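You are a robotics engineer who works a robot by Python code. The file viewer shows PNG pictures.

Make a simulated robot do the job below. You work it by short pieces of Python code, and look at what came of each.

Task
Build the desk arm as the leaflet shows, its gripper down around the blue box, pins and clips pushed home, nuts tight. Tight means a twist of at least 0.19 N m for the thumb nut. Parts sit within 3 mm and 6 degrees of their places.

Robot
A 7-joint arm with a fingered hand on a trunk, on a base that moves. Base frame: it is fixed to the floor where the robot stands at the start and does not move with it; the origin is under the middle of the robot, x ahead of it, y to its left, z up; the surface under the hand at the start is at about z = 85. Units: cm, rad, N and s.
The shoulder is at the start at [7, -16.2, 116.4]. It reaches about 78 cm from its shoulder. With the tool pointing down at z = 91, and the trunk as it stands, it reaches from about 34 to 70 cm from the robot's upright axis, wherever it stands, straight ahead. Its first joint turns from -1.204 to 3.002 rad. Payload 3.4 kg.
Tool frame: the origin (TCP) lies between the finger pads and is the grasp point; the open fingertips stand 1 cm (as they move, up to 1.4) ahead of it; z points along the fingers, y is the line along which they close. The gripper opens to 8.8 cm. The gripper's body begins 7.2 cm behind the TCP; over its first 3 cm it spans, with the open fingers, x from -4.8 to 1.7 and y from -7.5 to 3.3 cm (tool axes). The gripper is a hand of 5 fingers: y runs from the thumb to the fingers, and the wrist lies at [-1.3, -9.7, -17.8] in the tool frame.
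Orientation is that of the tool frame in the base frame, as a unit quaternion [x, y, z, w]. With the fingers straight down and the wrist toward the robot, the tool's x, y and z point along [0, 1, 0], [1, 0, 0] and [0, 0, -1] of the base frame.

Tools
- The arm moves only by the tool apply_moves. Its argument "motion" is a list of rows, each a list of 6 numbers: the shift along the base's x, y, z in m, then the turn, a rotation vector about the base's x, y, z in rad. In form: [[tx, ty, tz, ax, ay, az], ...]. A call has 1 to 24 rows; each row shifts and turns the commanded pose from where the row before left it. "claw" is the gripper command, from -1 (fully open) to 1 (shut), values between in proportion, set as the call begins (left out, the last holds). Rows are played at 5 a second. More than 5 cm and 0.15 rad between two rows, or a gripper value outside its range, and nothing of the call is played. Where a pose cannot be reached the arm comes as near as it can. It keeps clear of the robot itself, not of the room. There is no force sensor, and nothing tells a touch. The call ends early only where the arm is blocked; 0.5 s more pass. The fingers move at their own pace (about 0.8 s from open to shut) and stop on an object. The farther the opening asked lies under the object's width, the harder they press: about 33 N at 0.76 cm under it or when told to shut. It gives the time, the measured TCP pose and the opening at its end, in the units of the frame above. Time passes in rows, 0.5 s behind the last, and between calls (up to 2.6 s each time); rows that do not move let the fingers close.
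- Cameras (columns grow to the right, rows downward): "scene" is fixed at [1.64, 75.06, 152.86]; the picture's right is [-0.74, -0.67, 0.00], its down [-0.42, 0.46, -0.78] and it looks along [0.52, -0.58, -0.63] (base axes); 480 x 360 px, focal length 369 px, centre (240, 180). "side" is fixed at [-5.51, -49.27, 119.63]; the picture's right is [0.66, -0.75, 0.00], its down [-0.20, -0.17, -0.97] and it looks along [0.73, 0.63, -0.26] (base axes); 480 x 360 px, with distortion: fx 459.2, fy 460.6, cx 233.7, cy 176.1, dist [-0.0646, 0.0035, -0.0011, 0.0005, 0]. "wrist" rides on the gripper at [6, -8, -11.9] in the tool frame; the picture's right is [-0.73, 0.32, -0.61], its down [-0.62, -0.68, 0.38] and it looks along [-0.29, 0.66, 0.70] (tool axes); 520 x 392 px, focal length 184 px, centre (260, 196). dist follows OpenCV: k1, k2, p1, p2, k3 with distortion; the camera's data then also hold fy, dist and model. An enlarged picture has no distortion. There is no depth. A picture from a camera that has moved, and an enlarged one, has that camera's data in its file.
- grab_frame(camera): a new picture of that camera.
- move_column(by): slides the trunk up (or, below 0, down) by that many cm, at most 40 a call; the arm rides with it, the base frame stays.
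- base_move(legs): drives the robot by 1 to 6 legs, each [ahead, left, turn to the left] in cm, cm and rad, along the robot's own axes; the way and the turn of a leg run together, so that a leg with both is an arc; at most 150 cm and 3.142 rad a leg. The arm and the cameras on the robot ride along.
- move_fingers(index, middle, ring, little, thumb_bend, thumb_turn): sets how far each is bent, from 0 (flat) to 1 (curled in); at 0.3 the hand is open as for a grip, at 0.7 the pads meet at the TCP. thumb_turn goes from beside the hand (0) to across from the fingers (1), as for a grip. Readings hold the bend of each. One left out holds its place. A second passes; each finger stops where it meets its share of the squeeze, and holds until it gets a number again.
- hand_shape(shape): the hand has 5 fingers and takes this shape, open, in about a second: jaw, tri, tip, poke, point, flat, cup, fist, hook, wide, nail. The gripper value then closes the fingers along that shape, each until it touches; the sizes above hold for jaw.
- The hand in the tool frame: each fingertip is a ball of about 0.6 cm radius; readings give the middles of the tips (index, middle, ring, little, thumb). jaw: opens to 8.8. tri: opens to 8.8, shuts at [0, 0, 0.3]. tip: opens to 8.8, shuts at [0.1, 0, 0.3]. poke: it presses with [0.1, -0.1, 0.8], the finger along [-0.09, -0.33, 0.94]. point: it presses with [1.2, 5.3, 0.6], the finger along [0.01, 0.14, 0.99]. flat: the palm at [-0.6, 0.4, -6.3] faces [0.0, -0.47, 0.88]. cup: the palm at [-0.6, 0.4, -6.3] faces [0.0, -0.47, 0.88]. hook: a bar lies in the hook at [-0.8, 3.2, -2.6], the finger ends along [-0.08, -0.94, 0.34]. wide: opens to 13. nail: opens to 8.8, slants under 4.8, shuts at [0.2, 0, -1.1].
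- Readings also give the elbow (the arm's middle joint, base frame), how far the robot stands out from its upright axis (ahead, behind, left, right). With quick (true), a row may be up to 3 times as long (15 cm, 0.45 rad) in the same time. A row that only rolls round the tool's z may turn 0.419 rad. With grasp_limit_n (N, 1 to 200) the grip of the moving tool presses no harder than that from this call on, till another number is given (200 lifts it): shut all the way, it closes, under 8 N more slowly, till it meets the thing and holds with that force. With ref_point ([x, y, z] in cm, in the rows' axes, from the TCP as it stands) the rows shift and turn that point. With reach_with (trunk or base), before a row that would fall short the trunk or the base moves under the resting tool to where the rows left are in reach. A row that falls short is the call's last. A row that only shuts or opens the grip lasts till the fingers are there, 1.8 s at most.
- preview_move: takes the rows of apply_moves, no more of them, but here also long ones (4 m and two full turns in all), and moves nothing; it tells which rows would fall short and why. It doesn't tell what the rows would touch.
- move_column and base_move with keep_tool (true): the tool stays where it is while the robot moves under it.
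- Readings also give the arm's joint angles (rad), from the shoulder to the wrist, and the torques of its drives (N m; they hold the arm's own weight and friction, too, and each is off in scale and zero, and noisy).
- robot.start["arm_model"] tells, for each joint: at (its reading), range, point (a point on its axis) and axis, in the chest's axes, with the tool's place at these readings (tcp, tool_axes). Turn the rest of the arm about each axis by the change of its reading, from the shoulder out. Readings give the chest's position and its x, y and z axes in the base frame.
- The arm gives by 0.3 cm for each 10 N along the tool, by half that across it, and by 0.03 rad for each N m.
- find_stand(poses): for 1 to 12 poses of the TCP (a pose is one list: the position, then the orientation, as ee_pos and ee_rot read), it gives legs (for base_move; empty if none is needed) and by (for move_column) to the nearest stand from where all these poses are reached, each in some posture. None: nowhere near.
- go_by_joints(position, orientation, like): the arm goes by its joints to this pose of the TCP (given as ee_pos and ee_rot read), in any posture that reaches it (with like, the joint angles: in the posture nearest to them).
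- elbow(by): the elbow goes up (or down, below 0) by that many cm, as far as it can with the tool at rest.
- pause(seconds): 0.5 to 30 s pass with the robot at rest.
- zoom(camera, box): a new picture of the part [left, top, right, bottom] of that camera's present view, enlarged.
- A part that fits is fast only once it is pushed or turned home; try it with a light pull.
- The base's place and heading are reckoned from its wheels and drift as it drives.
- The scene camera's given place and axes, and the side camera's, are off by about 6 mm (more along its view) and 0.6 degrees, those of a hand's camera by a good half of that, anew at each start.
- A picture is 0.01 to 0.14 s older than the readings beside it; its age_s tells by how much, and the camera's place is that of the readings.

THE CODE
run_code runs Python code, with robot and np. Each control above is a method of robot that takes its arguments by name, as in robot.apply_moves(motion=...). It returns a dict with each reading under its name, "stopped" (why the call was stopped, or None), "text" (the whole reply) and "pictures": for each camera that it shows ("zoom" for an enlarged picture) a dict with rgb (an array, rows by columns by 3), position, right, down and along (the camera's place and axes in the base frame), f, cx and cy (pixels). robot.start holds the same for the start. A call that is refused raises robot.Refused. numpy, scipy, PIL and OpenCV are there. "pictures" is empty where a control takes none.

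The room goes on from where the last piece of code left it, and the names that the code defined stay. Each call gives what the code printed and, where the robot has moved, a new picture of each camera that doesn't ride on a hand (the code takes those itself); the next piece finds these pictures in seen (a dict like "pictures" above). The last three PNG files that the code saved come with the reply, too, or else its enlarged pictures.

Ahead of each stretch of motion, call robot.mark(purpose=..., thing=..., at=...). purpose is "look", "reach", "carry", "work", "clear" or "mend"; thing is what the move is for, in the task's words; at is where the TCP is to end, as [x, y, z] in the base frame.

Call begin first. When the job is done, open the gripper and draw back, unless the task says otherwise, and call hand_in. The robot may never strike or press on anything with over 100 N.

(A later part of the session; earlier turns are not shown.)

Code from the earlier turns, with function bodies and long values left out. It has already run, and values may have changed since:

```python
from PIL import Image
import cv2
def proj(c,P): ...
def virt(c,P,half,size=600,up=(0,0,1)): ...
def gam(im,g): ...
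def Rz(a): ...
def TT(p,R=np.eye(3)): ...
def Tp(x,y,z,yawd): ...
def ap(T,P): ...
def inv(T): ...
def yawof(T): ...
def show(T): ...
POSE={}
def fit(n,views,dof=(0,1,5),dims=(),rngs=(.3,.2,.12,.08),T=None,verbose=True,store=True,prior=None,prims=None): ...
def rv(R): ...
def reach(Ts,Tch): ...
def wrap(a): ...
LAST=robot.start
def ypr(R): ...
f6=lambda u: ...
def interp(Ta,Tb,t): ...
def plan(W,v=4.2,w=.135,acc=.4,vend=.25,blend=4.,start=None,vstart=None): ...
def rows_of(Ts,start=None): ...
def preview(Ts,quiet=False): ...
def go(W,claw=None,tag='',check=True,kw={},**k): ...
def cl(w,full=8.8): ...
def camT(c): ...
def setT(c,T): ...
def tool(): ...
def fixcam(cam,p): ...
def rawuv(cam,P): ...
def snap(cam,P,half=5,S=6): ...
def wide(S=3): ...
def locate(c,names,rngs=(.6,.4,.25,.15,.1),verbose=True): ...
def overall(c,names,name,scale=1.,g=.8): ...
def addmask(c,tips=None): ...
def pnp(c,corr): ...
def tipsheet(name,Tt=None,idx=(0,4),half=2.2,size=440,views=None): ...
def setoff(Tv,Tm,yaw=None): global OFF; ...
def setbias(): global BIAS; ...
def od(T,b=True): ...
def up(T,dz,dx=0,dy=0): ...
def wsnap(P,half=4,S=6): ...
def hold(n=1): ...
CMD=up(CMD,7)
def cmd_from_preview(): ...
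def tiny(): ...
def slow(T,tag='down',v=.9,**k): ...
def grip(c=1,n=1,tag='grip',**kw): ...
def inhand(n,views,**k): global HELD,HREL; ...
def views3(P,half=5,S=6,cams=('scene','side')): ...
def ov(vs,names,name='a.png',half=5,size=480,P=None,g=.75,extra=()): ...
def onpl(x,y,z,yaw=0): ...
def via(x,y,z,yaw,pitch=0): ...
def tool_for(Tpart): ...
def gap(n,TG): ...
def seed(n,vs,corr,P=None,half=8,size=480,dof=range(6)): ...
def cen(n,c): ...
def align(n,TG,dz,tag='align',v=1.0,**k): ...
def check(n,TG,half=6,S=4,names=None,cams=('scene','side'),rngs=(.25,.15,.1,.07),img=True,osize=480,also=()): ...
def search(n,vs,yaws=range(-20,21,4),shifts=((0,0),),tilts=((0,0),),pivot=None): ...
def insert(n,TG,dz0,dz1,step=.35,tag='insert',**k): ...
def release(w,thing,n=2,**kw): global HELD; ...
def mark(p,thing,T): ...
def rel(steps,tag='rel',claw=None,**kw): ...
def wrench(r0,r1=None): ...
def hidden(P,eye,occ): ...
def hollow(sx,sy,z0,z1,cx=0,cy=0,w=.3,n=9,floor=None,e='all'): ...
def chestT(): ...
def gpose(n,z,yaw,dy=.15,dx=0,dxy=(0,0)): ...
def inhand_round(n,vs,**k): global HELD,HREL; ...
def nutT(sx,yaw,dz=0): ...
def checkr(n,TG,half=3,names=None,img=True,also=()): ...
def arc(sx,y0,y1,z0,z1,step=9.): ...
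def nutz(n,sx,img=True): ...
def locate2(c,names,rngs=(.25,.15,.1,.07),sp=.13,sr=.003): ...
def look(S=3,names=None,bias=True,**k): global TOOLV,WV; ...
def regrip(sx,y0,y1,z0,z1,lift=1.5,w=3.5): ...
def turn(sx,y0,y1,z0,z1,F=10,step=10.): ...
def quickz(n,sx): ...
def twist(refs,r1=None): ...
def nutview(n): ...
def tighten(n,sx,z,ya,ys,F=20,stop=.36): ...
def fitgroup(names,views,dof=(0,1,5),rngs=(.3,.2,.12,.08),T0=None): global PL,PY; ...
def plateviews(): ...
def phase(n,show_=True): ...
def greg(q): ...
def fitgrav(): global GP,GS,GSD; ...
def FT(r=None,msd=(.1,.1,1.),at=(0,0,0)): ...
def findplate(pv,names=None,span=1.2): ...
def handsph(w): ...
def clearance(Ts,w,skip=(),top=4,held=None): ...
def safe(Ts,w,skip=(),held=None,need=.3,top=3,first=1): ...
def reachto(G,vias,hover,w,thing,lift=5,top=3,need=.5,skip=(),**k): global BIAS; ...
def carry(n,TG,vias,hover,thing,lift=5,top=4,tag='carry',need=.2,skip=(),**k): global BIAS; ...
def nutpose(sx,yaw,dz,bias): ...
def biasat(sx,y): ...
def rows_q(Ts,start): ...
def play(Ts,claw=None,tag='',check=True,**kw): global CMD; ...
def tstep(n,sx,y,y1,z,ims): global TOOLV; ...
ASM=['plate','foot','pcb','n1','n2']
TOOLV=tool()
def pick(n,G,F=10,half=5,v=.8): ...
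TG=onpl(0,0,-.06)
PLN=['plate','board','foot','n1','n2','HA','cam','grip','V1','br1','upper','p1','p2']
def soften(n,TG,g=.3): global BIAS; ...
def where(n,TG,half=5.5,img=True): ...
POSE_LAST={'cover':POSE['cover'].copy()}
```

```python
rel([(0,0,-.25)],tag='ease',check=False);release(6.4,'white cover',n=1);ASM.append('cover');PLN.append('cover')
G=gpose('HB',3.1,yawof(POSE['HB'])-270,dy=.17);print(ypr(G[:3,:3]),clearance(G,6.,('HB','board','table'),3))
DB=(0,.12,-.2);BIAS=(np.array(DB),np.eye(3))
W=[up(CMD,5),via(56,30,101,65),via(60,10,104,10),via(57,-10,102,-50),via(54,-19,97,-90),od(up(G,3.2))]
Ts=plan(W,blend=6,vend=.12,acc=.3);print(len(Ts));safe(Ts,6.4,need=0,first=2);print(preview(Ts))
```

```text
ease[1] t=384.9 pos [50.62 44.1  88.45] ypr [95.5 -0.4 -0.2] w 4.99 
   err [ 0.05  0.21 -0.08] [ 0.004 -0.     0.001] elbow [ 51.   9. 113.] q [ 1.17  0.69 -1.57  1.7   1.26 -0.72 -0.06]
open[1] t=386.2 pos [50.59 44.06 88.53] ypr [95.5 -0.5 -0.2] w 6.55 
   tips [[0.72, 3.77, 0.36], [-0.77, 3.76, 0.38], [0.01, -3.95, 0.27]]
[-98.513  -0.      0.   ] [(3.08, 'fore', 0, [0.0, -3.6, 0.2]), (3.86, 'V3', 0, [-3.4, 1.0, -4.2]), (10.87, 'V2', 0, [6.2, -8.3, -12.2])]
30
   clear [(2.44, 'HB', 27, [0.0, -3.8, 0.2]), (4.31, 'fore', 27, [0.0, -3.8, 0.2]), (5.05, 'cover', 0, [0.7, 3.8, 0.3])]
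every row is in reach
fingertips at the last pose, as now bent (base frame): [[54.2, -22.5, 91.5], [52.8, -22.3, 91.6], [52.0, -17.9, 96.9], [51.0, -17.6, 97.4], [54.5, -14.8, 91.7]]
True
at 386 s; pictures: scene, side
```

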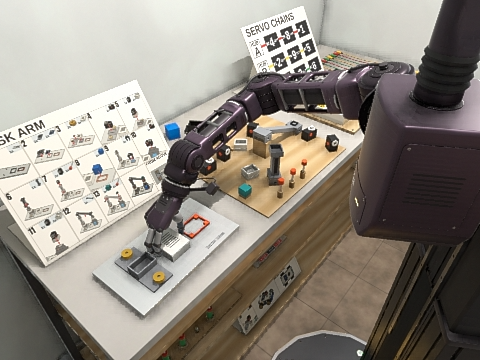

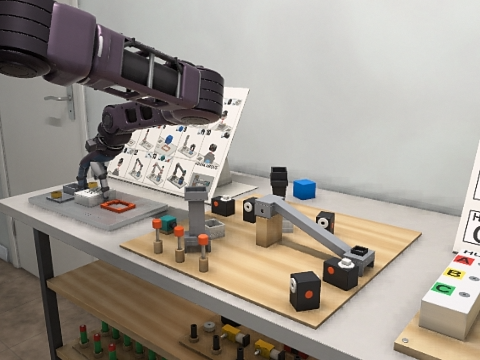

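```python
mark('reach','base servo',G)
Ts=plan(W,blend=6,vend=.12,acc=.3,w=.145,v=4.6);print(len(Ts))
play(Ts,claw=cl(6.0),tag='reach');look();print('to go',np.round(G[:3,3]-TOOLV[:3,3],2))
vs=views3(POSE['HB'][:3,3]+[0,0,2],4);fit('HB',vs);ov(vs,'HB',half=5,size=400)
```

```text
28
reach[14] t=390.1 pos [ 59.59   7.14 103.88] ypr [-1.  -0.2 -0.3] w 6.01 
   err [ 0.13  0.23 -0.02] [-0.006  0.003  0.007] elbow [ 37. -16. 124.] q [ 1.25  1.74 -1.35  2.32  0.92 -1.26  1.31]
reach[14] t=393.3 pos [ 54.01 -18.76  91.91] ypr [-97.7  -0.    0. ] w 6.01 
   err [-0.05  0.11 -0.18] [0.    0.    0.002] elbow [ 37. -16. 129.] q [ 0.41  1.84 -1.24  1.8   1.16 -1.22  2.55]
locate: n 329 med 0.013 d [-0.06 -0.06 -0.03] [-0.001  0.001 -0.002]
tool [ 53.52 -19.8   91.75] [-98.51   0.04  -0.08] bias [-0.11  0.05 -0.21] [-0.     0.001 -0.   ]
to go [ 0.11  0.06 -3.19]
HB [53.65 -19.56 85.45] yaw 171.9 up(0.000 0.000) {} n [132, 127, 138] med 0.014
at 393 s; pictures: scene, side, a.png
```

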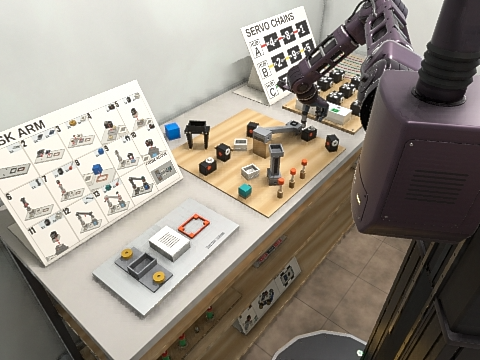

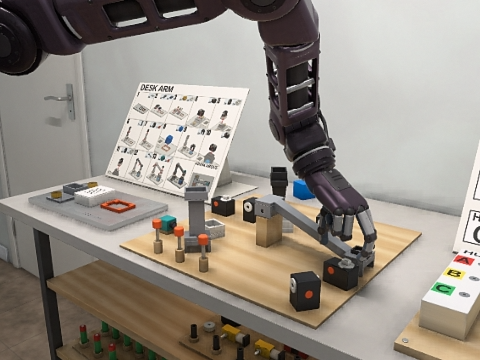

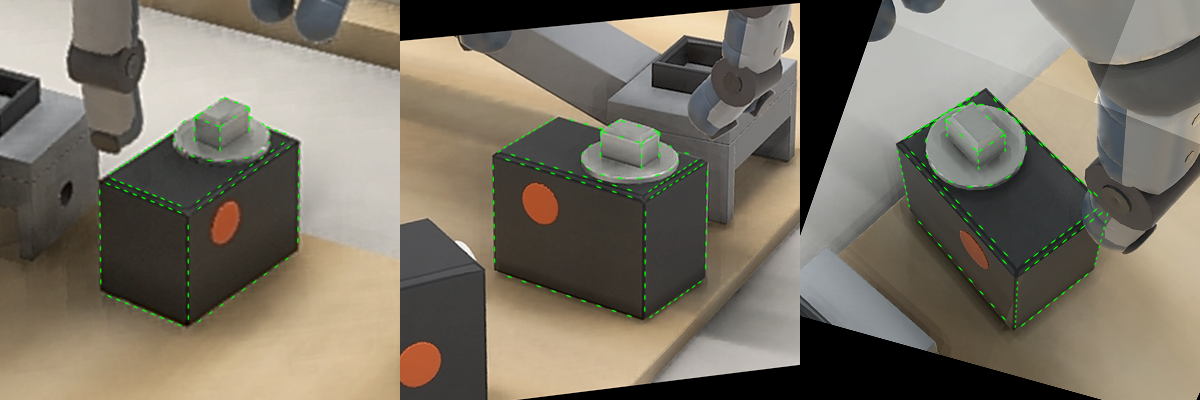

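```python
G=gpose('HB',3.1,yawof(POSE['HB'])-270,dy=.17)
vs=pick('HB',G,10,4)
pv=plateviews();fitgroup(ASM,pv,rngs=(.2,.1,.07));fit('foot',pv,rngs=(.12,.07))
def flat(T): return TT(T[:3,3],Rz(np.radians(yawof(T))))
TG=flat(POSE['foot'])@Tp(0,0,.66,180);print(show(TG))
DB=(0,.2,-.17)
carry('HB',TG,[(56,-12,104,-60),(60,8,105,0),(56,32,102,62)],2.25,'base servo',w=.145,v=4.6,top=3)
vs=check('HB',TG,4.5,6,names=PLN,also=['foot'],osize=420)
```

```text
down[6] t=394.9 pos [ 54.26 -18.68  88.68] ypr [-97.1   0.   -0.1] w 6.01 
   err [ 0.09  0.12 -0.22] [-0.001  0.003  0.004] elbow [ 38. -15. 127.] q [ 0.39  1.76 -1.26  1.74  1.12 -1.19  2.58]
grip[1] t=396.2 pos [ 54.24 -18.65  88.67] ypr [-97.1   0.   -0.2] w 4.19 
   tips [[0.71, 2.56, 0.4], [-0.66, 2.42, 0.28], [0.01, -2.98, 0.3]]
locate: n 267 med 0.014 d [-0.09 -0.07  0.  ] [-0.002 -0.002 -0.003]
tool [ 53.72 -19.7   88.54] [-97.98   0.11  -0.09] bias [-0.02  0.08 -0.23] [-0.003  0.003  0.001]
HB [53.69 -19.39 85.45] yaw 171.5 up(-0.001 0.001) {} n [123, 120, 67] med 0.019
   in hand [-0.07 -0.3   3.08] tilt [ 0.001 -0.003]
group moved [0.004 0.    0.   ] n 1112 med 0.011 plate [50.85 43.02 86.33] yaw 4.2 up(0.000 0.000)
foot [50.32 51.12 86.24] yaw -175.4 up(-0.001 -0.004) {} n [145, 105] med 0.012
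[50.32 51.12 86.90] yaw 4.6 up(0.000 0.000)
hover [50.22 51.41 92.24] [95.2  0.1 -0.2]
   clear [(0.72, 'foot', 27, [-1.2, 2.0, 3.0]), (2.55, 'fore', 0, [1.3, -2.1, 3.0]), (2.84, 'cover', 27, [1.1, -2.6, 3.0])]
   clear [(5.41, 'cover', 20, [1.3, -0.3, 3.0]), (5.54, 'foot', 20, [1.0, 2.0, 3.0]), (6.29, 'pcb', 20, [1.1, -2.6, 3.0])]
carry[15] t=399.7 pos [ 59.34  12.15 104.73] ypr [ 8.4  0.2 -0.3] w 3.93 
   err [-0.09  0.32 -0.14] [-0.004 -0.005  0.002] elbow [ 40. -14. 127.] q [ 0.32  1.74 -0.45  2.34  0.95 -1.15  1.34]
carry[14] t=403.7 pos [49.76 52.42 92.4 ] ypr [96.   0.2 -0.4] w 3.94 
   err [-0.03  0.28 -0.14] [ 0.003 -0.003  0.001] elbow [ 49.  17. 109.] q [ 1.    0.4  -1.15  1.5   1.12 -1.04 -0.16]
locate: n 265 med 0.012 d [-0.02  0.    0.  ] [-0.     0.001 -0.004]
tool [50.17 51.49 92.26] [95.04  0.2  -0.32] bias [-0.05  0.29 -0.14] [ 0.002 -0.003 -0.003]
HB [50.14 51.23 89.19] yaw 4.5 up(0.024 0.006) {} n [145, 117, 68] med 0.015
   in hand [ 0.06 -0.27  3.07] tilt [ 0.008 -0.03 ]
   off target: xyz [-0.164  0.128  2.287] rot deg [-0.25  1.4  -0.11]
   tips [[0.77, 2.47, 0.27], [-0.66, 2.43, 0.47], [0.14, -2.78, 0.18]]
at 404 s; pictures: scene, side, a.png
```

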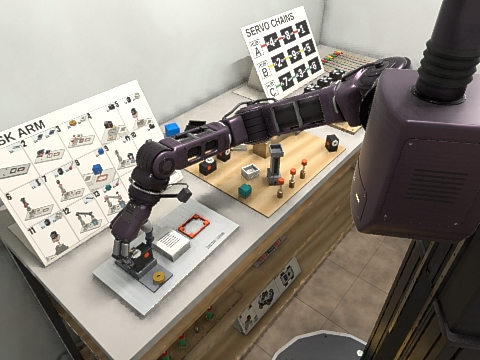

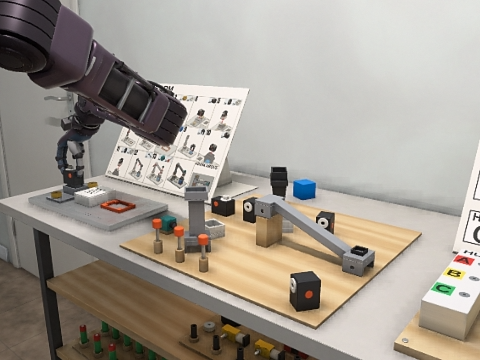

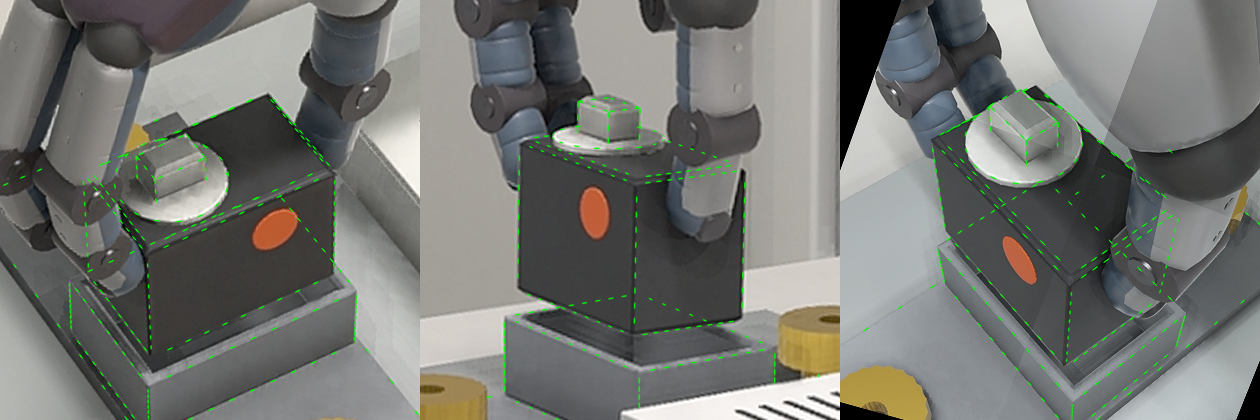

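```python
soften('HB',TG,.2);align('HB',TG,1.95,v=.6)
vs=check('HB',TG,4.5,6,names=PLN,img=False)
d=inv(TG)@POSE['HB']
if np.abs(d[:2,3]).max()<.13:
    soften('HB',TG,.2);insert('HB',TG,1.9,-.1,step=.33);print(FT());vs=check('HB',TG,4.5,6,names=PLN,osize=420)
```

```text
align[2] t=404.4 pos [49.86 52.34 92.04] ypr [96.   0.4 -1.5] w 3.94 
   err [-0.    0.31 -0.16] [ 0.001  0.001 -0.001] elbow [ 48.  17. 108.] q [ 0.99  0.4  -1.15  1.51  1.1  -1.03 -0.16]
locate: n 262 med 0.011 d [-0.08  0.01 -0.01] [ 0.001  0.002 -0.004]
tool [50.2  51.42 91.9 ] [95.02  0.45 -1.39] bias [-0.08  0.33 -0.17] [ 0.002  0.003 -0.006]
HB [50.23 51.17 88.84] yaw 4.5 up(0.006 0.002) {} n [143, 116, 68] med 0.015
   in hand [ 0.06 -0.27  3.06] tilt [ 0.009 -0.03 ]
   off target: xyz [-0.08   0.064  1.933] rot deg [-0.08  0.36 -0.17]
   tips [[0.77, 2.47, 0.27], [-0.66, 2.43, 0.47], [0.14, -2.78, 0.18]]
insert[8] t=406.6 pos [49.8  52.15 89.97] ypr [96.4  0.2 -2.1] w 3.94 
   err [-0.11  0.17 -0.2 ] [-0.003 -0.003  0.004] elbow [ 47.  17. 107.] q [ 0.96  0.4  -1.17  1.47  1.08 -0.99 -0.2 ]
F [-0.6 -0.5  0.7] M [ 0.04  0.   -0.  ]
locate: n 239 med 0.010 d [0.05 0.11 0.1 ] [ 0.003  0.002 -0.002]
tool [50.27 51.33 89.93] [95.61  0.39 -1.99] bias [-0.06  0.29 -0.1 ] [-0.    -0.001  0.001]
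HB [50.34 51.10 86.88] yaw 3.7 up(0.000 -0.005) {} n [111, 83, 41] med 0.019
   in hand [ 0.05 -0.26  3.05] tilt [ 0.002 -0.034]
   off target: xyz [ 0.024 -0.017 -0.022] rot deg [ 0.3  -0.01 -0.92]
   tips [[0.77, 2.47, 0.27], [-0.68, 2.39, 0.3], [-0.01, -2.85, 0.23]]
at 407 s; pictures: scene, side, t.png, a.png
```

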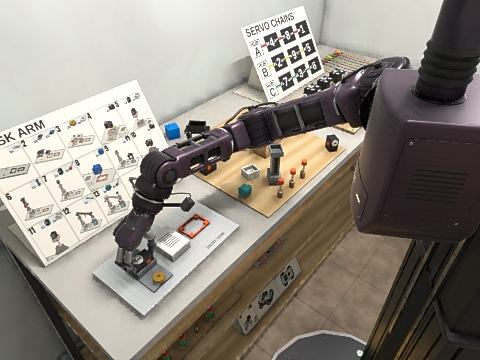

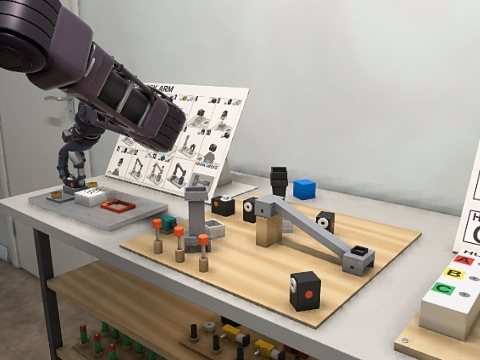

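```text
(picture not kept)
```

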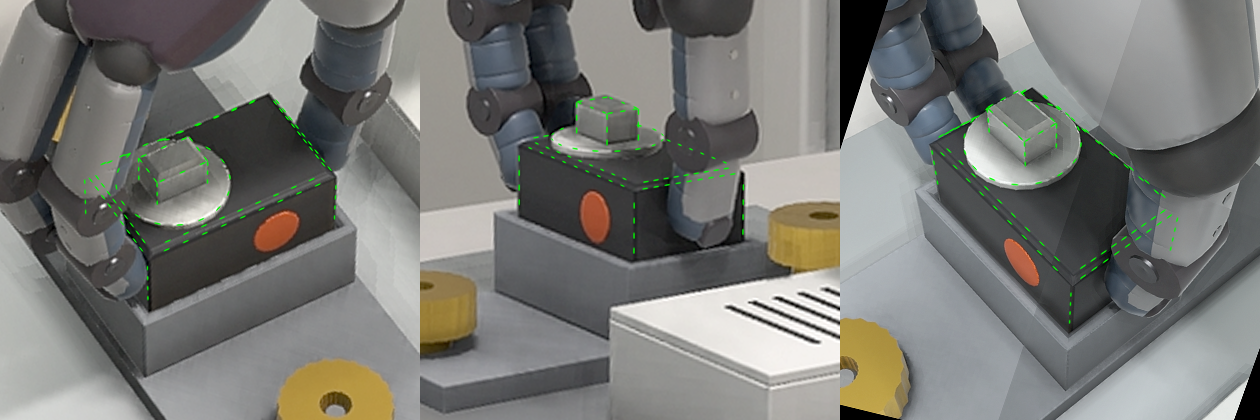

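```python
def press_pull(n,TG,thing,depth=.9,F=20,pull=.3,half=4.5,img=True):
    POSE_LAST[n]=POSE[n].copy();mark('work',thing,tool_for(TG));k=int(np.ceil(depth/.26))
    rel([(0,0,0)]+[(0,0,-depth/k)]*k,tag='press',claw=1,grasp_limit_n=F);where(n,TG,half,False);z1=POSE[n][2,3]
    rel([(0,0,(depth+pull)/3)]*3,tag='pull',claw=1,grasp_limit_n=12);vs=where(n,TG,half,img);print('rose by %.3f'%(POSE[n][2,3]-z1));return vs
vs=press_pull('HB',TG,'base servo',depth=.95,pull=.2)
```

```text
press[5] t=407.8 pos [49.9  52.21 90.  ] ypr [96.2  0.7 -2.2] w 3.61 
   err [-0.01  0.23  0.78] [ 0.005 -0.005 -0.   ] elbow [ 48.  17. 107.] q [ 0.96  0.39 -1.16  1.47  1.08 -0.98 -0.2 ]
locate: n 238 med 0.012 d [-0.06  0.05 -0.04] [0.001 0.001 0.   ]
tool [50.26 51.33 89.82] [95.53  0.73 -2.19] 
HB [50.33 51.12 86.87] yaw 4.2 up(0.005 -0.005) {} n [112, 83, 41] med 0.019
   in hand [ 0.07 -0.26  2.95] tilt [ 0.008 -0.043]
   off target: xyz [ 0.008  0.002 -0.032] rot deg [ 0.28  0.25 -0.41]
   F [ 0.4 -2.6 16. ] M [-0.03 -0.04 -0.11] [[0.81, 2.49, 0.27], [-0.68, 2.39, 0.3], [-0.01, -2.88, 0.26]]
pull[3] t=408.9 pos [49.88 52.18 90.25] ypr [96.4  0.1 -2. ] w 3.75 
   err [-0.03  0.2  -0.12] [-0.005 -0.001  0.004] elbow [ 48.  16. 108.] q [ 0.96  0.4  -1.16  1.48  1.08 -1.   -0.19]
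locate: n 243 med 0.012 d [-0.01  0.11 -0.  ] [ 0.003  0.001 -0.003]
tool [50.29 51.35 90.11] [95.58  0.31 -1.92] 
HB [50.33 51.12 87.04] yaw 3.8 up(0.004 -0.007) {} n [116, 83, 43] med 0.017
   in hand [ 0.08 -0.26  3.06] tilt [-0.002 -0.037]
   off target: xyz [ 0.015 -0.001  0.142] rot deg [ 0.41  0.2  -0.87]
   F [-1.2  0.1 -0.8] M [-0.05 -0.06 -0.11] [[0.82, 2.41, 0.43], [-0.68, 2.39, 0.3], [0.01, -2.95, 0.26]]
rose by 0.174
at 409 s; pictures: scene, side, t.png, a.png
```

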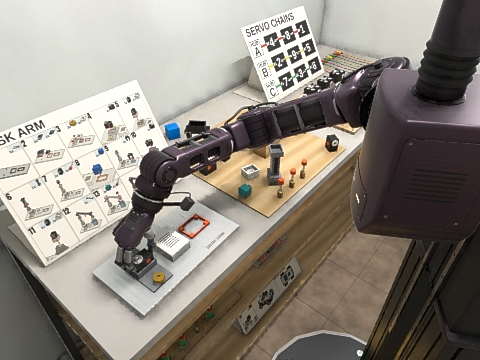

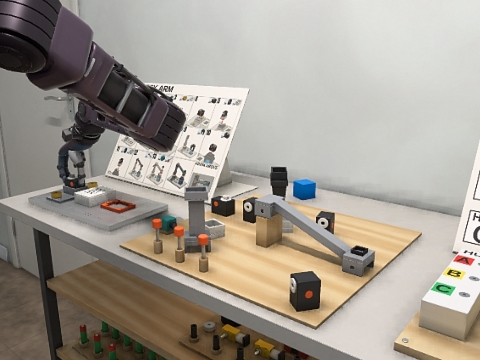

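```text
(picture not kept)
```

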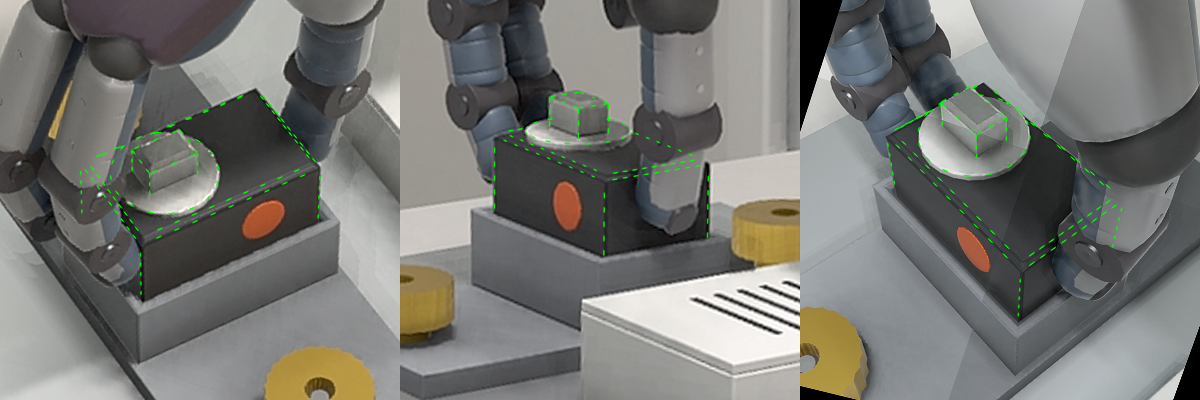

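```python
rel([(0,0,.5),(0,0,.7),(0,0,.7),(0,0,0),(0,0,-.4),(0,0,-.4),(0,0,-.4),(0,0,-.4),(0,0,-.35),(0,0,-.15)],tag='again');print(FT())
rel([(0,0,0)]+[(0,0,-.27)]*6,tag='press',claw=1,grasp_limit_n=33);POSE_LAST['HB']=TG.copy();vs=where('HB',TG,4.5)
```

```text
again[10] t=411.1 pos [49.92 52.22 90.21] ypr [96.4  0.1 -2. ] w 3.79 
   err [0.01 0.24 0.04] [-0.005 -0.001  0.004] elbow [ 48.  16. 108.] q [ 0.98  0.4  -1.18  1.48  1.1  -0.99 -0.18]
F [-0.7 -0.1  0.5] M [ 0.    0.   -0.05]
press[7] t=412.8 pos [49.71 52.22 89.83] ypr [96.4  0.8 -2.6] w 3.16 
   err [-0.2   0.24  1.28] [ 0.008 -0.01   0.004] elbow [ 48.  17. 108.] q [ 0.97  0.39 -1.18  1.46  1.09 -0.97 -0.2 ]
locate: n 237 med 0.010 d [0.03 0.06 0.03] [ 0.002  0.002 -0.   ]
tool [50.16 51.35 89.72] [95.74  0.88 -2.44] 
HB [50.31 51.13 86.87] yaw 3.3 up(0.002 -0.006) {} n [110, 83, 30] med 0.019
   in hand [-0.   -0.28  2.85] tilt [ 0.01  -0.044]
   off target: xyz [-0.005  0.01  -0.029] rot deg [ 0.33  0.1  -1.38]
   F [-0.1 -4.4 25.7] M [-0.04 -0.   -0.  ] [[0.63, 2.31, 0.31], [-0.8, 2.32, 0.34], [0.06, -2.88, 0.08]]
at 413 s; pictures: scene, side, a.png
```

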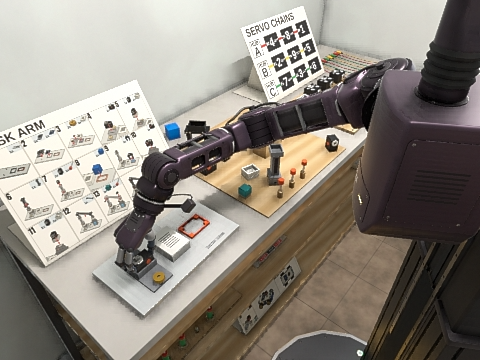

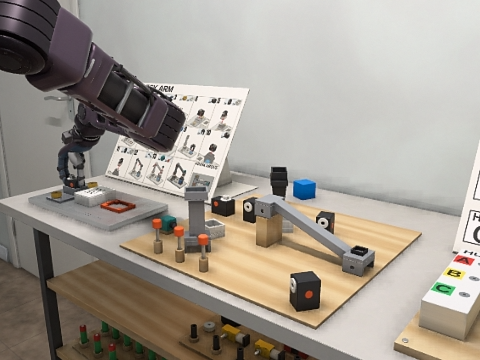

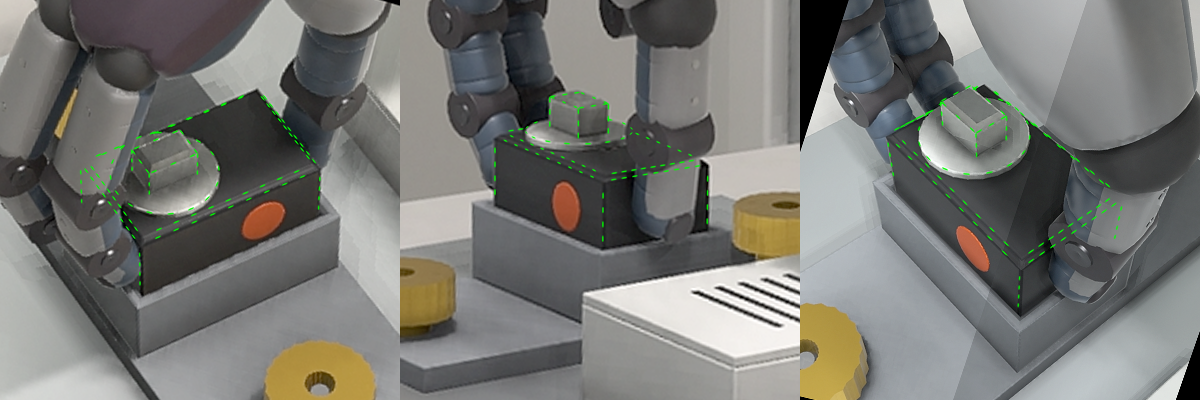

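```python
rel([(0,0,.5),(0,0,.5),(0,0,.5),(0,0,.2)],tag='pull',claw=1,grasp_limit_n=12);vs=where('HB',TG,4.5,False)
```

```text
pull[4] t=414.0 pos [49.83 52.2  90.08] ypr [96.3  0.5 -2.2] w 3.57 
   err [-0.08  0.22 -0.17] [ 0.001 -0.005  0.002] elbow [ 48.  16. 108.] q [ 0.98  0.4  -1.18  1.48  1.09 -0.99 -0.18]
locate: n 242 med 0.010 d [0.06 0.08 0.03] [ 0.001  0.003 -0.   ]
tool [50.31 51.35 89.97] [95.62  0.51 -2.07] 
HB [50.32 51.07 86.95] yaw 3.4 up(0.026 0.012) {} n [111, 85, 39] med 0.018
   in hand [ 0.13 -0.31  3.01] tilt [ 0.018 -0.064]
   off target: xyz [-0.007 -0.049  0.048] rot deg [-0.56  1.56 -1.21]
   F [-0.6  0.4  0.4] M [ 0.02 -0.01  0.01] [[0.69, 2.39, 0.37], [-0.8, 2.4, 0.42], [0.06, -2.88, 0.08]]
at 414 s; pictures: scene, side, t.png
```

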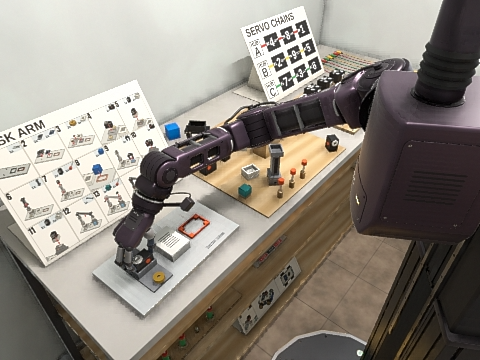

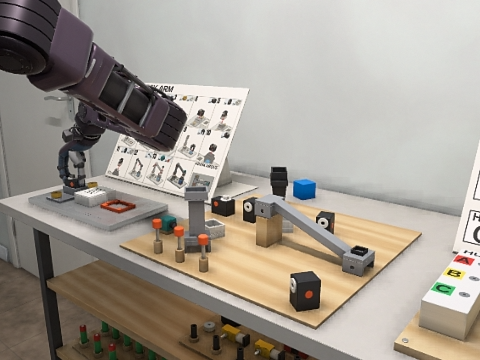

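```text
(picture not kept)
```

```python
rel([(0,0,-.22)],tag='set',check=False);release(5.8,'base servo',n=1);ASM.append('HB');PLN.append('HB')
def options(n,z,wx,wy,skip=()):
    for k in range(4):
        y=wrap(yawof(POSE[n])+90*k);G=gpose(n,z,y,.17);ok=reach([od(G,False)],chestT())[0]
        print(n,'yaw %.0f'%y,'xy'[k%2],'reach' if ok else '-----',[(c[0],c[1]) for c in clearance(G,wx if k%2==0 else wy,(n,'board','table')+tuple(skip),2)])
options('br1',2.15,5.3,4.7);options('br2',2.15,5.3,4.7)
for n in ('V1','V2','V3'): options(n,4.2,5.0,4.1)
options('upper',11.2,5.3,4.7)
look(names=PLN,bias=False);vs=views3(POSE['HB'][:3,3]+[0,0,2],4.5);POSE['HB']=TG.copy();fit('HB',vs,dof=range(6),rngs=(.2,.12,.07));_=gap('HB',TG);tiny()
```

```text
set[1] t=414.5 pos [49.79 52.22 90.03] ypr [96.3  0.5 -2.2] w 3.69 
   err [-0.12  0.24  0.  ] [ 0.001 -0.005  0.002] elbow [ 48.  17. 108.] q [ 0.97  0.4  -1.18  1.48  1.09 -0.98 -0.18]
open[1] t=415.8 pos [49.87 52.2  89.91] ypr [96.4  0.3 -2.1] w 6.00 
   tips [[0.7, 3.5, 0.44], [-0.72, 3.47, 0.36], [-0.03, -3.66, 0.27]]
br1 yaw 75 x reach [(1.46, 'upper'), (2.15, 'fore')]
br1 yaw 165 y reach [(1.7, 'upper'), (3.6, 'cam')]
br1 yaw -105 x ----- [(-0.03, 'upper'), (4.28, 'fore')]
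br1 yaw -15 y reach [(-1.7, 'upper'), (3.87, 'fore')]
br2 yaw 40 x reach [(0.33, 'st2'), (0.43, 'fore')]
br2 yaw 130 y ----- [(1.75, 'st2'), (2.08, 'fore')]
br2 yaw -140 x ----- [(-0.06, 'blk'), (0.13, 'fore')]
br2 yaw -50 y reach [(0.86, 'fore'), (1.78, 'blk')]
V1 yaw 2 x reach [(1.05, 'grip'), (2.71, 'st1')]
V1 yaw 92 y reach [(1.95, 'HA'), (2.44, 'st1')]
V1 yaw -178 x ----- [(1.3, 'grip'), (3.08, 'st1')]
V1 yaw -88 y reach [(2.3, 'br2'), (2.36, 'HA')]
V2 yaw 16 x reach [(3.29, 'fore'), (5.95, 'br2')]
V2 yaw 106 y ----- [(2.89, 'br2'), (4.31, 'fore')]
V2 yaw -164 x ----- [(2.71, 'fore'), (4.05, 'blk')]
V2 yaw -74 y reach [(3.28, 'br2'), (3.63, 'fore')]
V3 yaw -35 x reach [(8.98, 'fore'), (11.16, 'p3')]
V3 yaw 55 y reach [(9.31, 'fore'), (13.56, 'p3')]
V3 yaw 145 x ----- [(9.81, 'fore'), (12.77, 'p3')]
V3 yaw -125 y ----- [(10.58, 'fore'), (11.86, 'p3')]
upper yaw -43 x ----- [(5.15, 'p1'), (5.5, 'p2')]
upper yaw 47 y ----- [(4.94, 'p2'), (6.37, 'p3')]
upper yaw 137 x reach [(4.93, 'p1'), (5.09, 'p2')]
upper yaw -133 y ----- [(4.57, 'p2'), (6.09, 'p3')]
locate: n 285 med 0.012 d [0.   0.04 0.04] [ 0.001  0.002 -0.003]
tool [50.29 51.3  89.81] [95.57  0.43 -2.  ] 
HB [50.29 51.07 86.87] yaw 4.0 up(0.013 -0.003) {} n [114, 79, 61] med 0.016
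   off target: xyz [-0.034 -0.04  -0.028] rot deg [ 0.23  0.76 -0.65]
at 416 s; pictures: scene, side, t.png
```

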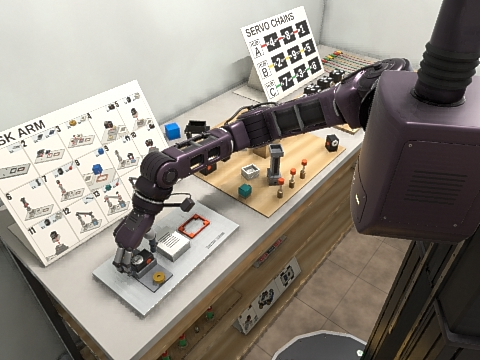

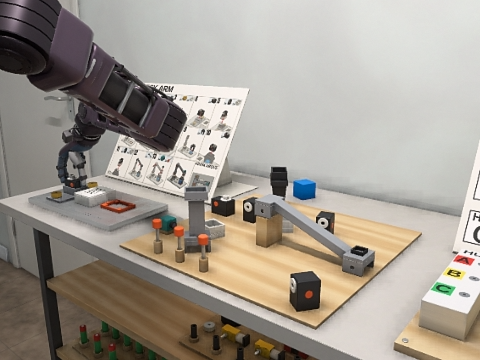

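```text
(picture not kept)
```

```python
DB=(0,.12,-.2)
G=gpose('br2',2.18,yawof(POSE['br2'])-90,dy=.2)
reachto(G,[(56,34,102,60),(62,16,105,10),(66,3,103,-40)],5.5,4.7,'white bracket',lift=4,top=3,need=1.,w=.145,v=4.6)
vs=views3(POSE['br2'][:3,3]+[0,0,1],4);fit('br2',vs,dims=['sx','sy','h']);ov(vs,'br2',half=5,size=400)
```

```text
Traceback (most recent call last):
  File "code91", line 4, in <module>
    reachto(G,[(56,34,102,60),(62,16,105,10),(66,3,103,-40)],5.5,4.7,'white bracket',lift=4,top=3,need=1.,w=.145,v=4.6)
    ~~~~~~~^^^^^^^^^^^^^^^^^^^^^^^^^^^^^^^^^^^^^^^^^^^^^^^^^^^^^^^^^^^^^^^^^^^^^^^^^^^^^^^^^^^^^^^^^^^^^^^^^^^^^^^^^^^^
TypeError: reachto() got multiple values for argument 'w'
at 416 s; pictures: none, as the robot has not moved
```

```python
def reachto(G,vias,hover,opening,thing,lift=5,top=3,need=.5,skip=(),names=None,**k):
    global BIAS
    BIAS=(np.array(DB),np.eye(3));mark('reach',thing,G)
    W=([up(CMD,lift)] if lift else [])+[via(*v) for v in vias]+[od(up(G,hover+top)),od(up(G,hover))]
    k={**dict(blend=6,vend=.12,acc=.3,w=.145,v=4.6),**k};Ts=plan(W,**k);safe(Ts,opening,skip,need=need,first=2)
    play(Ts,claw=cl(opening),tag='reach');look(names=names);print('to go',np.round(G[:3,3]-TOOLV[:3,3],2))
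reachto(G,[(56,34,102,60),(62,16,105,10),(66,3,103,-40)],5.5,4.7,'white bracket',lift=4,top=3,need=1.)
vs=views3(POSE['br2'][:3,3]+[0,0,1],4);fit('br2',vs,dims=['sx','sy','h']);ov(vs,'br2',half=5,size=400)
```

```text
clear [(2.92, 'fore', 20, [0.0, -3.3, -0.9]), (3.61, 'blk', 20, [0.0, -3.0, 0.2]), (3.86, 'HB', 0, [0.7, 3.0, 0.3])]
would fall short: row 17, 18 (row 17: joint 3, 6 at its end (1 is at the shoulder); short by 2.2 cm and 0.14 rad; another posture of the arm reaches the last pose; with reach_with the robot looks for a place from which the rows are in reach)
fingertips at the last pose, as now bent (base frame): [[69.8, -0.9, 92.9], [68.7, -1.9, 92.9], [65.1, 0.3, 98.2], [64.3, -0.3, 98.8], [64.7, 4.0, 93.0]]
Traceback (most recent call last):
  File "code92", line 8, in <module>
    reachto(G,[(56,34,102,60),(62,16,105,10),(66,3,103,-40)],5.5,4.7,'white bracket',lift=4,top=3,need=1.)
    ~~~~~~~^^^^^^^^^^^^^^^^^^^^^^^^^^^^^^^^^^^^^^^^^^^^^^^^^^^^^^^^^^^^^^^^^^^^^^^^^^^^^^^^^^^^^^^^^^^^^^^
  File "code92", line 7, in reachto
    play(Ts,claw=cl(opening),tag='reach');look(names=names);print('to go',np.round(G[:3,3]-TOOLV[:3,3],2))
    ~~~~^^^^^^^^^^^^^^^^^^^^^^^^^^^^^^^^^
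  File "code71", line 10, in play
    if check and not preview(Ts,True): raise RuntimeError('preview failed')
                                       ^^^^^^^^^^^^^^^^^^^^^^^^^^^^^^^^^^^^
RuntimeError: preview failed
at 416 s; pictures: scene, side
```

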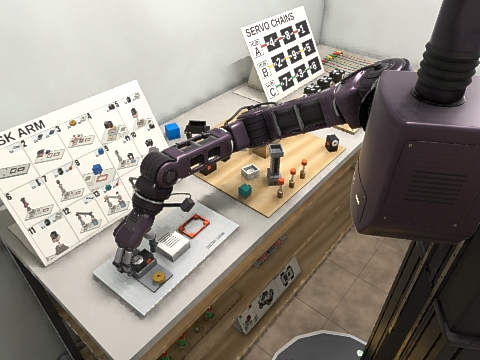

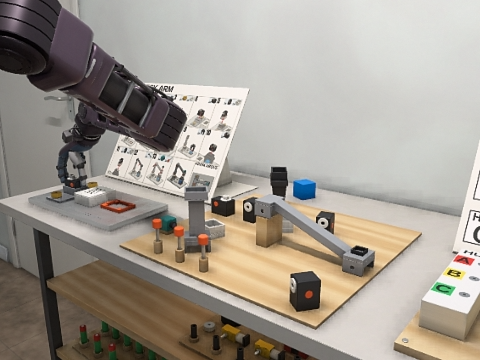

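```python
G=gpose('br1',2.2,yawof(POSE['br1']),dy=.2)
reachto(G,[(54,34,101,88),(56,14,103,78)],5.0,5.3,'white bracket',lift=4,top=4,need=1.)
vs=views3(POSE['br1'][:3,3]+[0,0,1],4);fit('br1',vs,dims=['sx','sy','h']);ov(vs,'br1',half=5,size=400)
```

```text
clear [(2.28, 'upper', 13, [-0.1, -4.4, -5.0]), (3.43, 'HB', 0, [0.7, 3.2, 0.3]), (4.1, 'br1', 13, [0.0, -3.2, 0.2])]
reach[16] t=420.1 pos [55.31 10.63 92.82] ypr [75.6  0.3 -0.2] w 5.36 
   err [ 0.06  0.45 -0.17] [ 0.003 -0.004  0.002] elbow [ 39. -15. 125.] q [ 0.62  1.7  -1.2   2.    1.96 -0.45 -0.8 ]
locate: n 1257 med 0.020 d [-0.06 -0.08  0.07] [-0.     0.004 -0.001]
tool [55.17  9.55 92.76] [74.92  0.18  0.01] bias [ 0.    0.37 -0.1 ] [ 0.003 -0.     0.002]
to go [ 0.   -0.25 -5.1 ]
br1 [55.12 9.12 85.45] yaw 74.9 up(0.000 0.000) {'sx': 4.06, 'sy': 3.52, 'h': 2.57} n [81, 47, 36] med 0.015
at 420 s; pictures: scene, side, a.png
```

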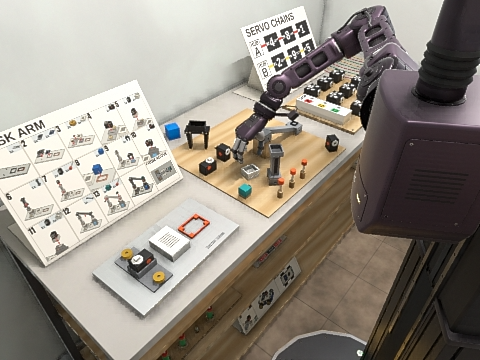

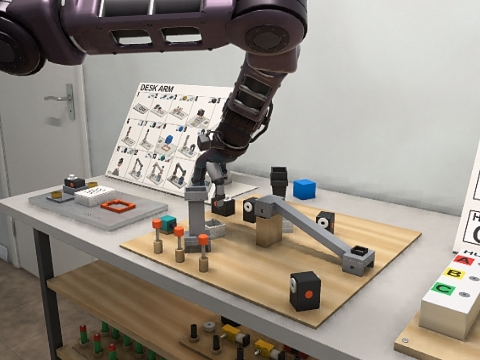

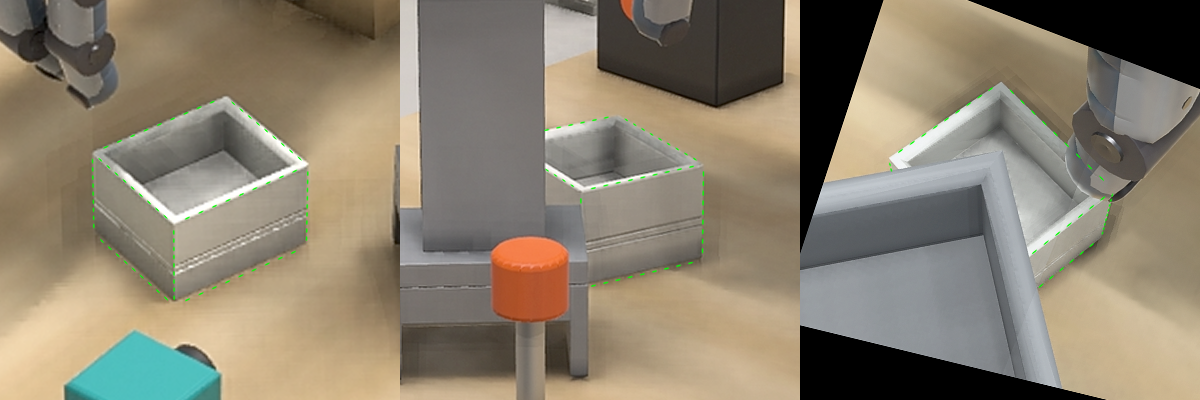

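```python
Pc=ap(TOOLV,[6,-7.7,-11.8]);print(Pc)
ims=[]
for cam in('scene','side'):
    c=snap(cam,Pc-[0,0,3],6);v=virt(c,Pc-[0,0,3],6,500);im=np.ascontiguousarray(gam(v['rgb'],.6))
    for dz in range(0,4): u=proj(v,Pc-[0,0,dz])[0];cv2.circle(im,tuple(u.astype(int)),2,(0,255,0),-1)
    ims.append(im)
Image.fromarray(np.hstack(ims)).save('a.png')
```

```text
[ 47.365   3.642 104.532]
at 420 s; pictures: a.png
```

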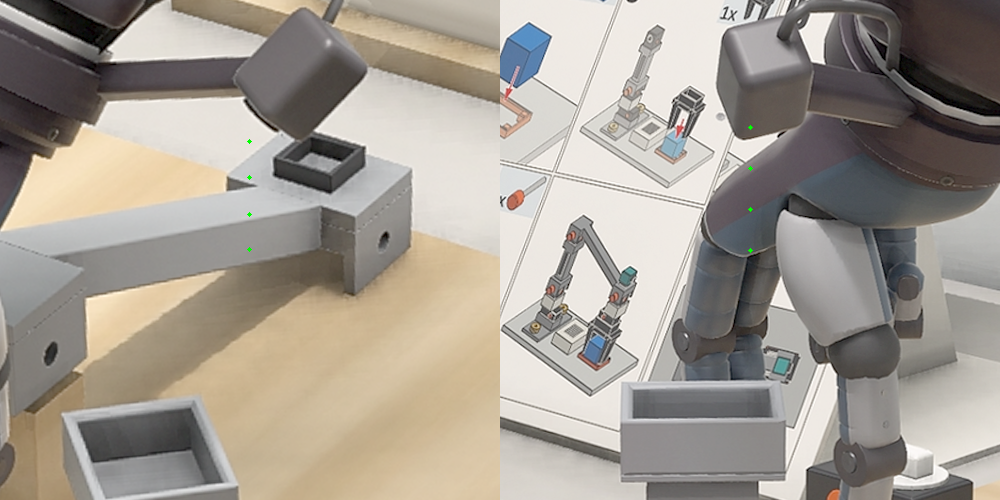

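```python
BIAS=(BIAS[0]-[0,.08,0],BIAS[1])
slow(G,v=.8);grip(1,grasp_limit_n=10);look()
vs=[snap(c,POSE['br1'][:3,3]+[0,0,1],4) for c in('scene','side')];fit('br1',vs);HELD='br1';HREL=inv(TOOLV)@POSE['br1'];print(np.round(HREL[:3,3],2))
pv=[snap(c,POSE['HB'][:3,3]+[0,0,2],5) for c in('scene','side')];fit('HB',pv,dof=range(6),rngs=(.15,.1,.07))
TG=flat(POSE['HB'])@Tp(0,.9,3.57,0);TG[:2,3]=ap(POSE['HB'],[0,.9,4])[:2];print(show(TG))
DB=(0,.2,-.15)
carry('br1',TG,[(57,14,102,70),(55,36,101,30)],1.3,'white bracket',lift=9,top=3)
vs=check('br1',TG,4.5,6,names=PLN,also=['HB'],osize=420)
```

```text
down[8] t=422.0 pos [55.3  10.14 87.7 ] ypr [75.6  0.2 -0.1] w 5.36 
   err [ 0.05  0.13 -0.19] [ 0.006 -0.003  0.003] elbow [ 40. -14. 122.] q [ 0.56  1.6  -1.27  1.89  2.   -0.35 -0.92]
grip[1] t=423.3 pos [55.3  10.15 87.73] ypr [75.6  0.3 -0.2] w 3.47 
   tips [[0.71, 2.32, 0.34], [-0.73, 2.25, 0.39], [0.1, -2.7, 0.25]]
locate: n 843 med 0.022 d [-0.08  0.13  0.03] [ 0.001  0.003 -0.001]
tool [55.14  9.29 87.63] [74.9   0.24 -0.01] bias [-0.03  0.28 -0.13] [ 0.007 -0.002  0.002]
br1 [55.07 8.99 85.45] yaw 74.0 up(0.000 0.000) {} n [78, 45] med 0.026
[-0.01 -0.32  2.17]
HB [50.33 51.06 86.88] yaw 5.2 up(0.004 -0.001) {} n [118, 91] med 0.016
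[50.27 51.96 90.45] yaw 5.2 up(0.000 0.000)
hover [50.57 51.99 93.93] [ 6.   0.2 -0. ]
   clear [(1.16, 'HB', 16, [1.8, -0.7, 2.2]), (2.05, 'upper', 0, [1.8, -2.3, 1.9]), (3.19, 'foot', 16, [1.7, 1.3, 2.2])]
   clear [(5.28, 'HB', 9, [1.8, -0.3, 2.2]), (6.33, 'upper', 0, [1.8, -2.3, 1.9]), (7.19, 'cover', 9, [-1.4, -2.4, 2.2])]
carry[18] t=427.9 pos [49.95 52.99 94.03] ypr [ 6.8 -0.  -0.2] w 3.43 
   err [-0.19  0.26 -0.18] [-0.003  0.005  0.002] elbow [ 47.  29. 126.] q [ 1.71  0.02 -2.17  1.52  1.12 -1.28  2.15]
locate: n 422 med 0.014 d [0.07 0.09 0.02] [-0.001  0.001 -0.005]
tool [50.45 52.15 93.92] [ 5.86 -0.07 -0.22] bias [-0.12  0.36 -0.16] [-0.004  0.005 -0.003]
br1 [50.16 52.18 91.76] yaw 4.9 up(0.020 -0.018) {} n [67, 73, 40] med 0.015
   in hand [ 0.07 -0.28  2.16] tilt [ 0.017 -0.023]
   off target: xyz [-0.089  0.235  1.31 ] rot deg [ 1.1   1.07 -0.28]
   tips [[0.74, 2.12, 0.26], [-0.68, 2.2, 0.32], [0.11, -2.59, 0.29]]
at 428 s; pictures: scene, side, a.png
```

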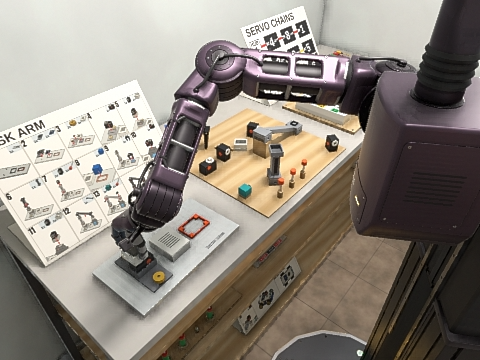

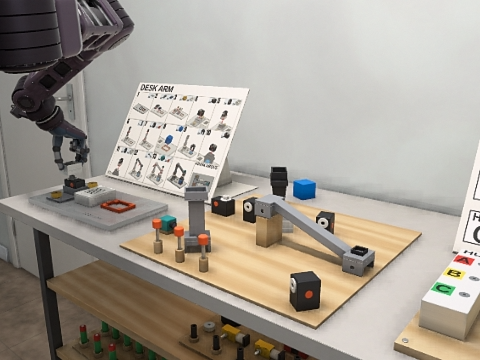

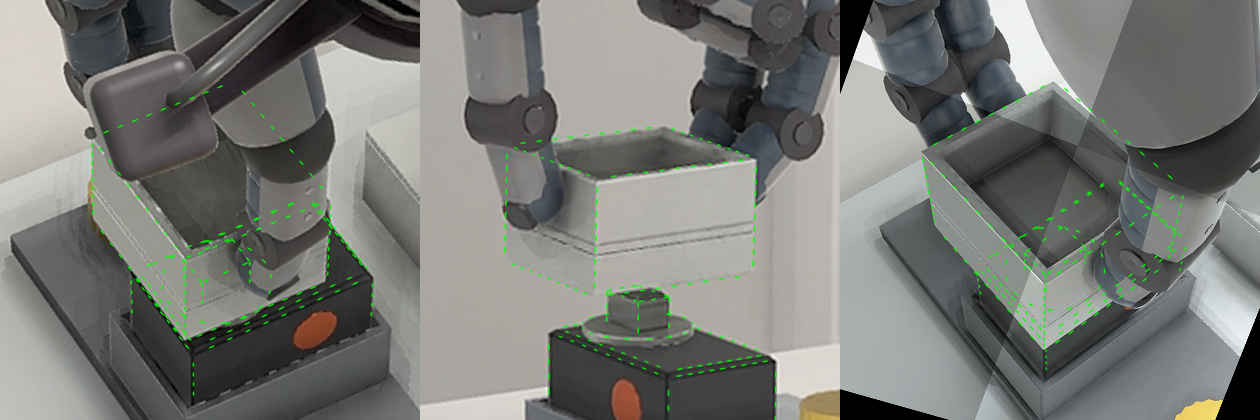

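```python
def seat(n,TG,z0,end=-.1,tol=.11,half=4.5,step=.3,g=.25,also=()):
    for it in range(2):
        soften(n,TG,g);align(n,TG,z0,v=.6);vs=check(n,TG,half,6,names=PLN,img=False);d=inv(TG)@POSE[n]
        if np.abs(d[:2,3]).max()<tol and np.degrees(np.abs(rv(d[:3,:3]))).max()<1.5: break
    else: ov(vs,n,half=half,size=420);return vs
    soften(n,TG,.2);insert(n,TG,z0-.08,end,step=step);print(FT());return check(n,TG,half,6,names=PLN,osize=420,also=also)
vs=seat('br1',TG,.98,step=.22)
```

```text
align[2] t=428.6 pos [50.32 52.8  93.69] ypr [ 7.   1.5 -1.5] w 3.43 
   err [ 0.14  0.2  -0.2 ] [-0.006 -0.003 -0.   ] elbow [ 46.  30. 125.] q [ 1.7   0.01 -2.18  1.51  1.11 -1.29  2.14]
locate: n 429 med 0.012 d [-0.11  0.1   0.06] [ 0.002  0.004 -0.001]
tool [50.64 51.96 93.62] [ 6.26  1.22 -1.32] bias [ 0.03  0.3  -0.14] [-0.004  0.002 -0.001]
br1 [50.40 51.95 91.45] yaw 5.3 up(-0.001 -0.001) {} n [67, 76, 40] med 0.015
   in hand [ 0.07 -0.28  2.17] tilt [ 0.02  -0.024]
   off target: xyz [ 0.134 -0.014  0.995] rot deg [ 0.08 -0.09  0.1 ]
   tips [[0.74, 2.12, 0.26], [-0.68, 2.2, 0.32], [0.11, -2.59, 0.29]]
align[1] t=429.2 pos [50.01 52.8  93.68] ypr [ 7.1  1.4 -1.4] w 3.43 
   err [-0.07  0.2  -0.19] [-0.003 -0.002  0.003] elbow [ 46.  30. 126.] q [ 1.7   0.01 -2.18  1.52  1.11 -1.29  2.15]
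locate: n 424 med 0.014 d [0.09 0.01 0.05] [-0.     0.002 -0.002]
tool [50.53 51.88 93.59] [ 6.24  1.29 -1.39] bias [ 0.02  0.22 -0.14] [-0.004 -0.     0.001]
br1 [50.26 51.87 91.45] yaw 5.1 up(-0.004 0.001) {} n [65, 73, 40] med 0.018
   in hand [ 0.08 -0.32  2.14] tilt [ 0.019 -0.022]
   off target: xyz [-0.018 -0.082  0.996] rot deg [-0.1  -0.21 -0.03]
   tips [[0.74, 2.12, 0.26], [-0.68, 2.2, 0.32], [0.11, -2.59, 0.29]]
insert[6] t=430.7 pos [50.12 52.97 92.76] ypr [ 7.1  1.1 -1.2] w 3.45 
   err [ 0.02  0.31 -0.01] [-0.002 -0.     0.002] elbow [ 46.  30. 125.] q [ 1.68  0.   -2.19  1.5   1.09 -1.28  2.15]
F [-0.2 -0.3  4.9] M [-0.03  0.02 -0.02]
locate: n 369 med 0.014 d [-0.06 -0.07  0.06] [ 0.001  0.001 -0.002]
tool [50.49 51.97 92.68] [ 6.24  0.99 -1.11] bias [-0.04  0.25  0.05] [-0.     0.001 -0.   ]
br1 [50.24 51.96 90.58] yaw 5.2 up(0.005 0.003) {} n [68, 77, 39] med 0.016
   in hand [ 0.06 -0.29  2.1 ] tilt [ 0.022 -0.017]
   off target: xyz [-0.026  0.008  0.129] rot deg [-0.15  0.28  0.02]
   tips [[0.74, 2.12, 0.26], [-0.75, 2.28, 0.36], [0.11, -2.59, 0.29]]
at 431 s; pictures: scene, side, t.png, a.png
```

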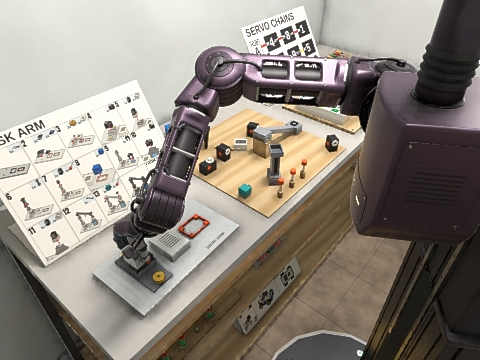

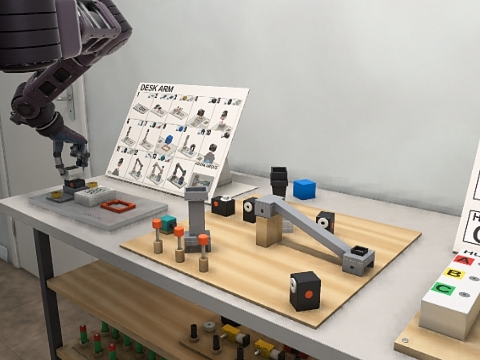

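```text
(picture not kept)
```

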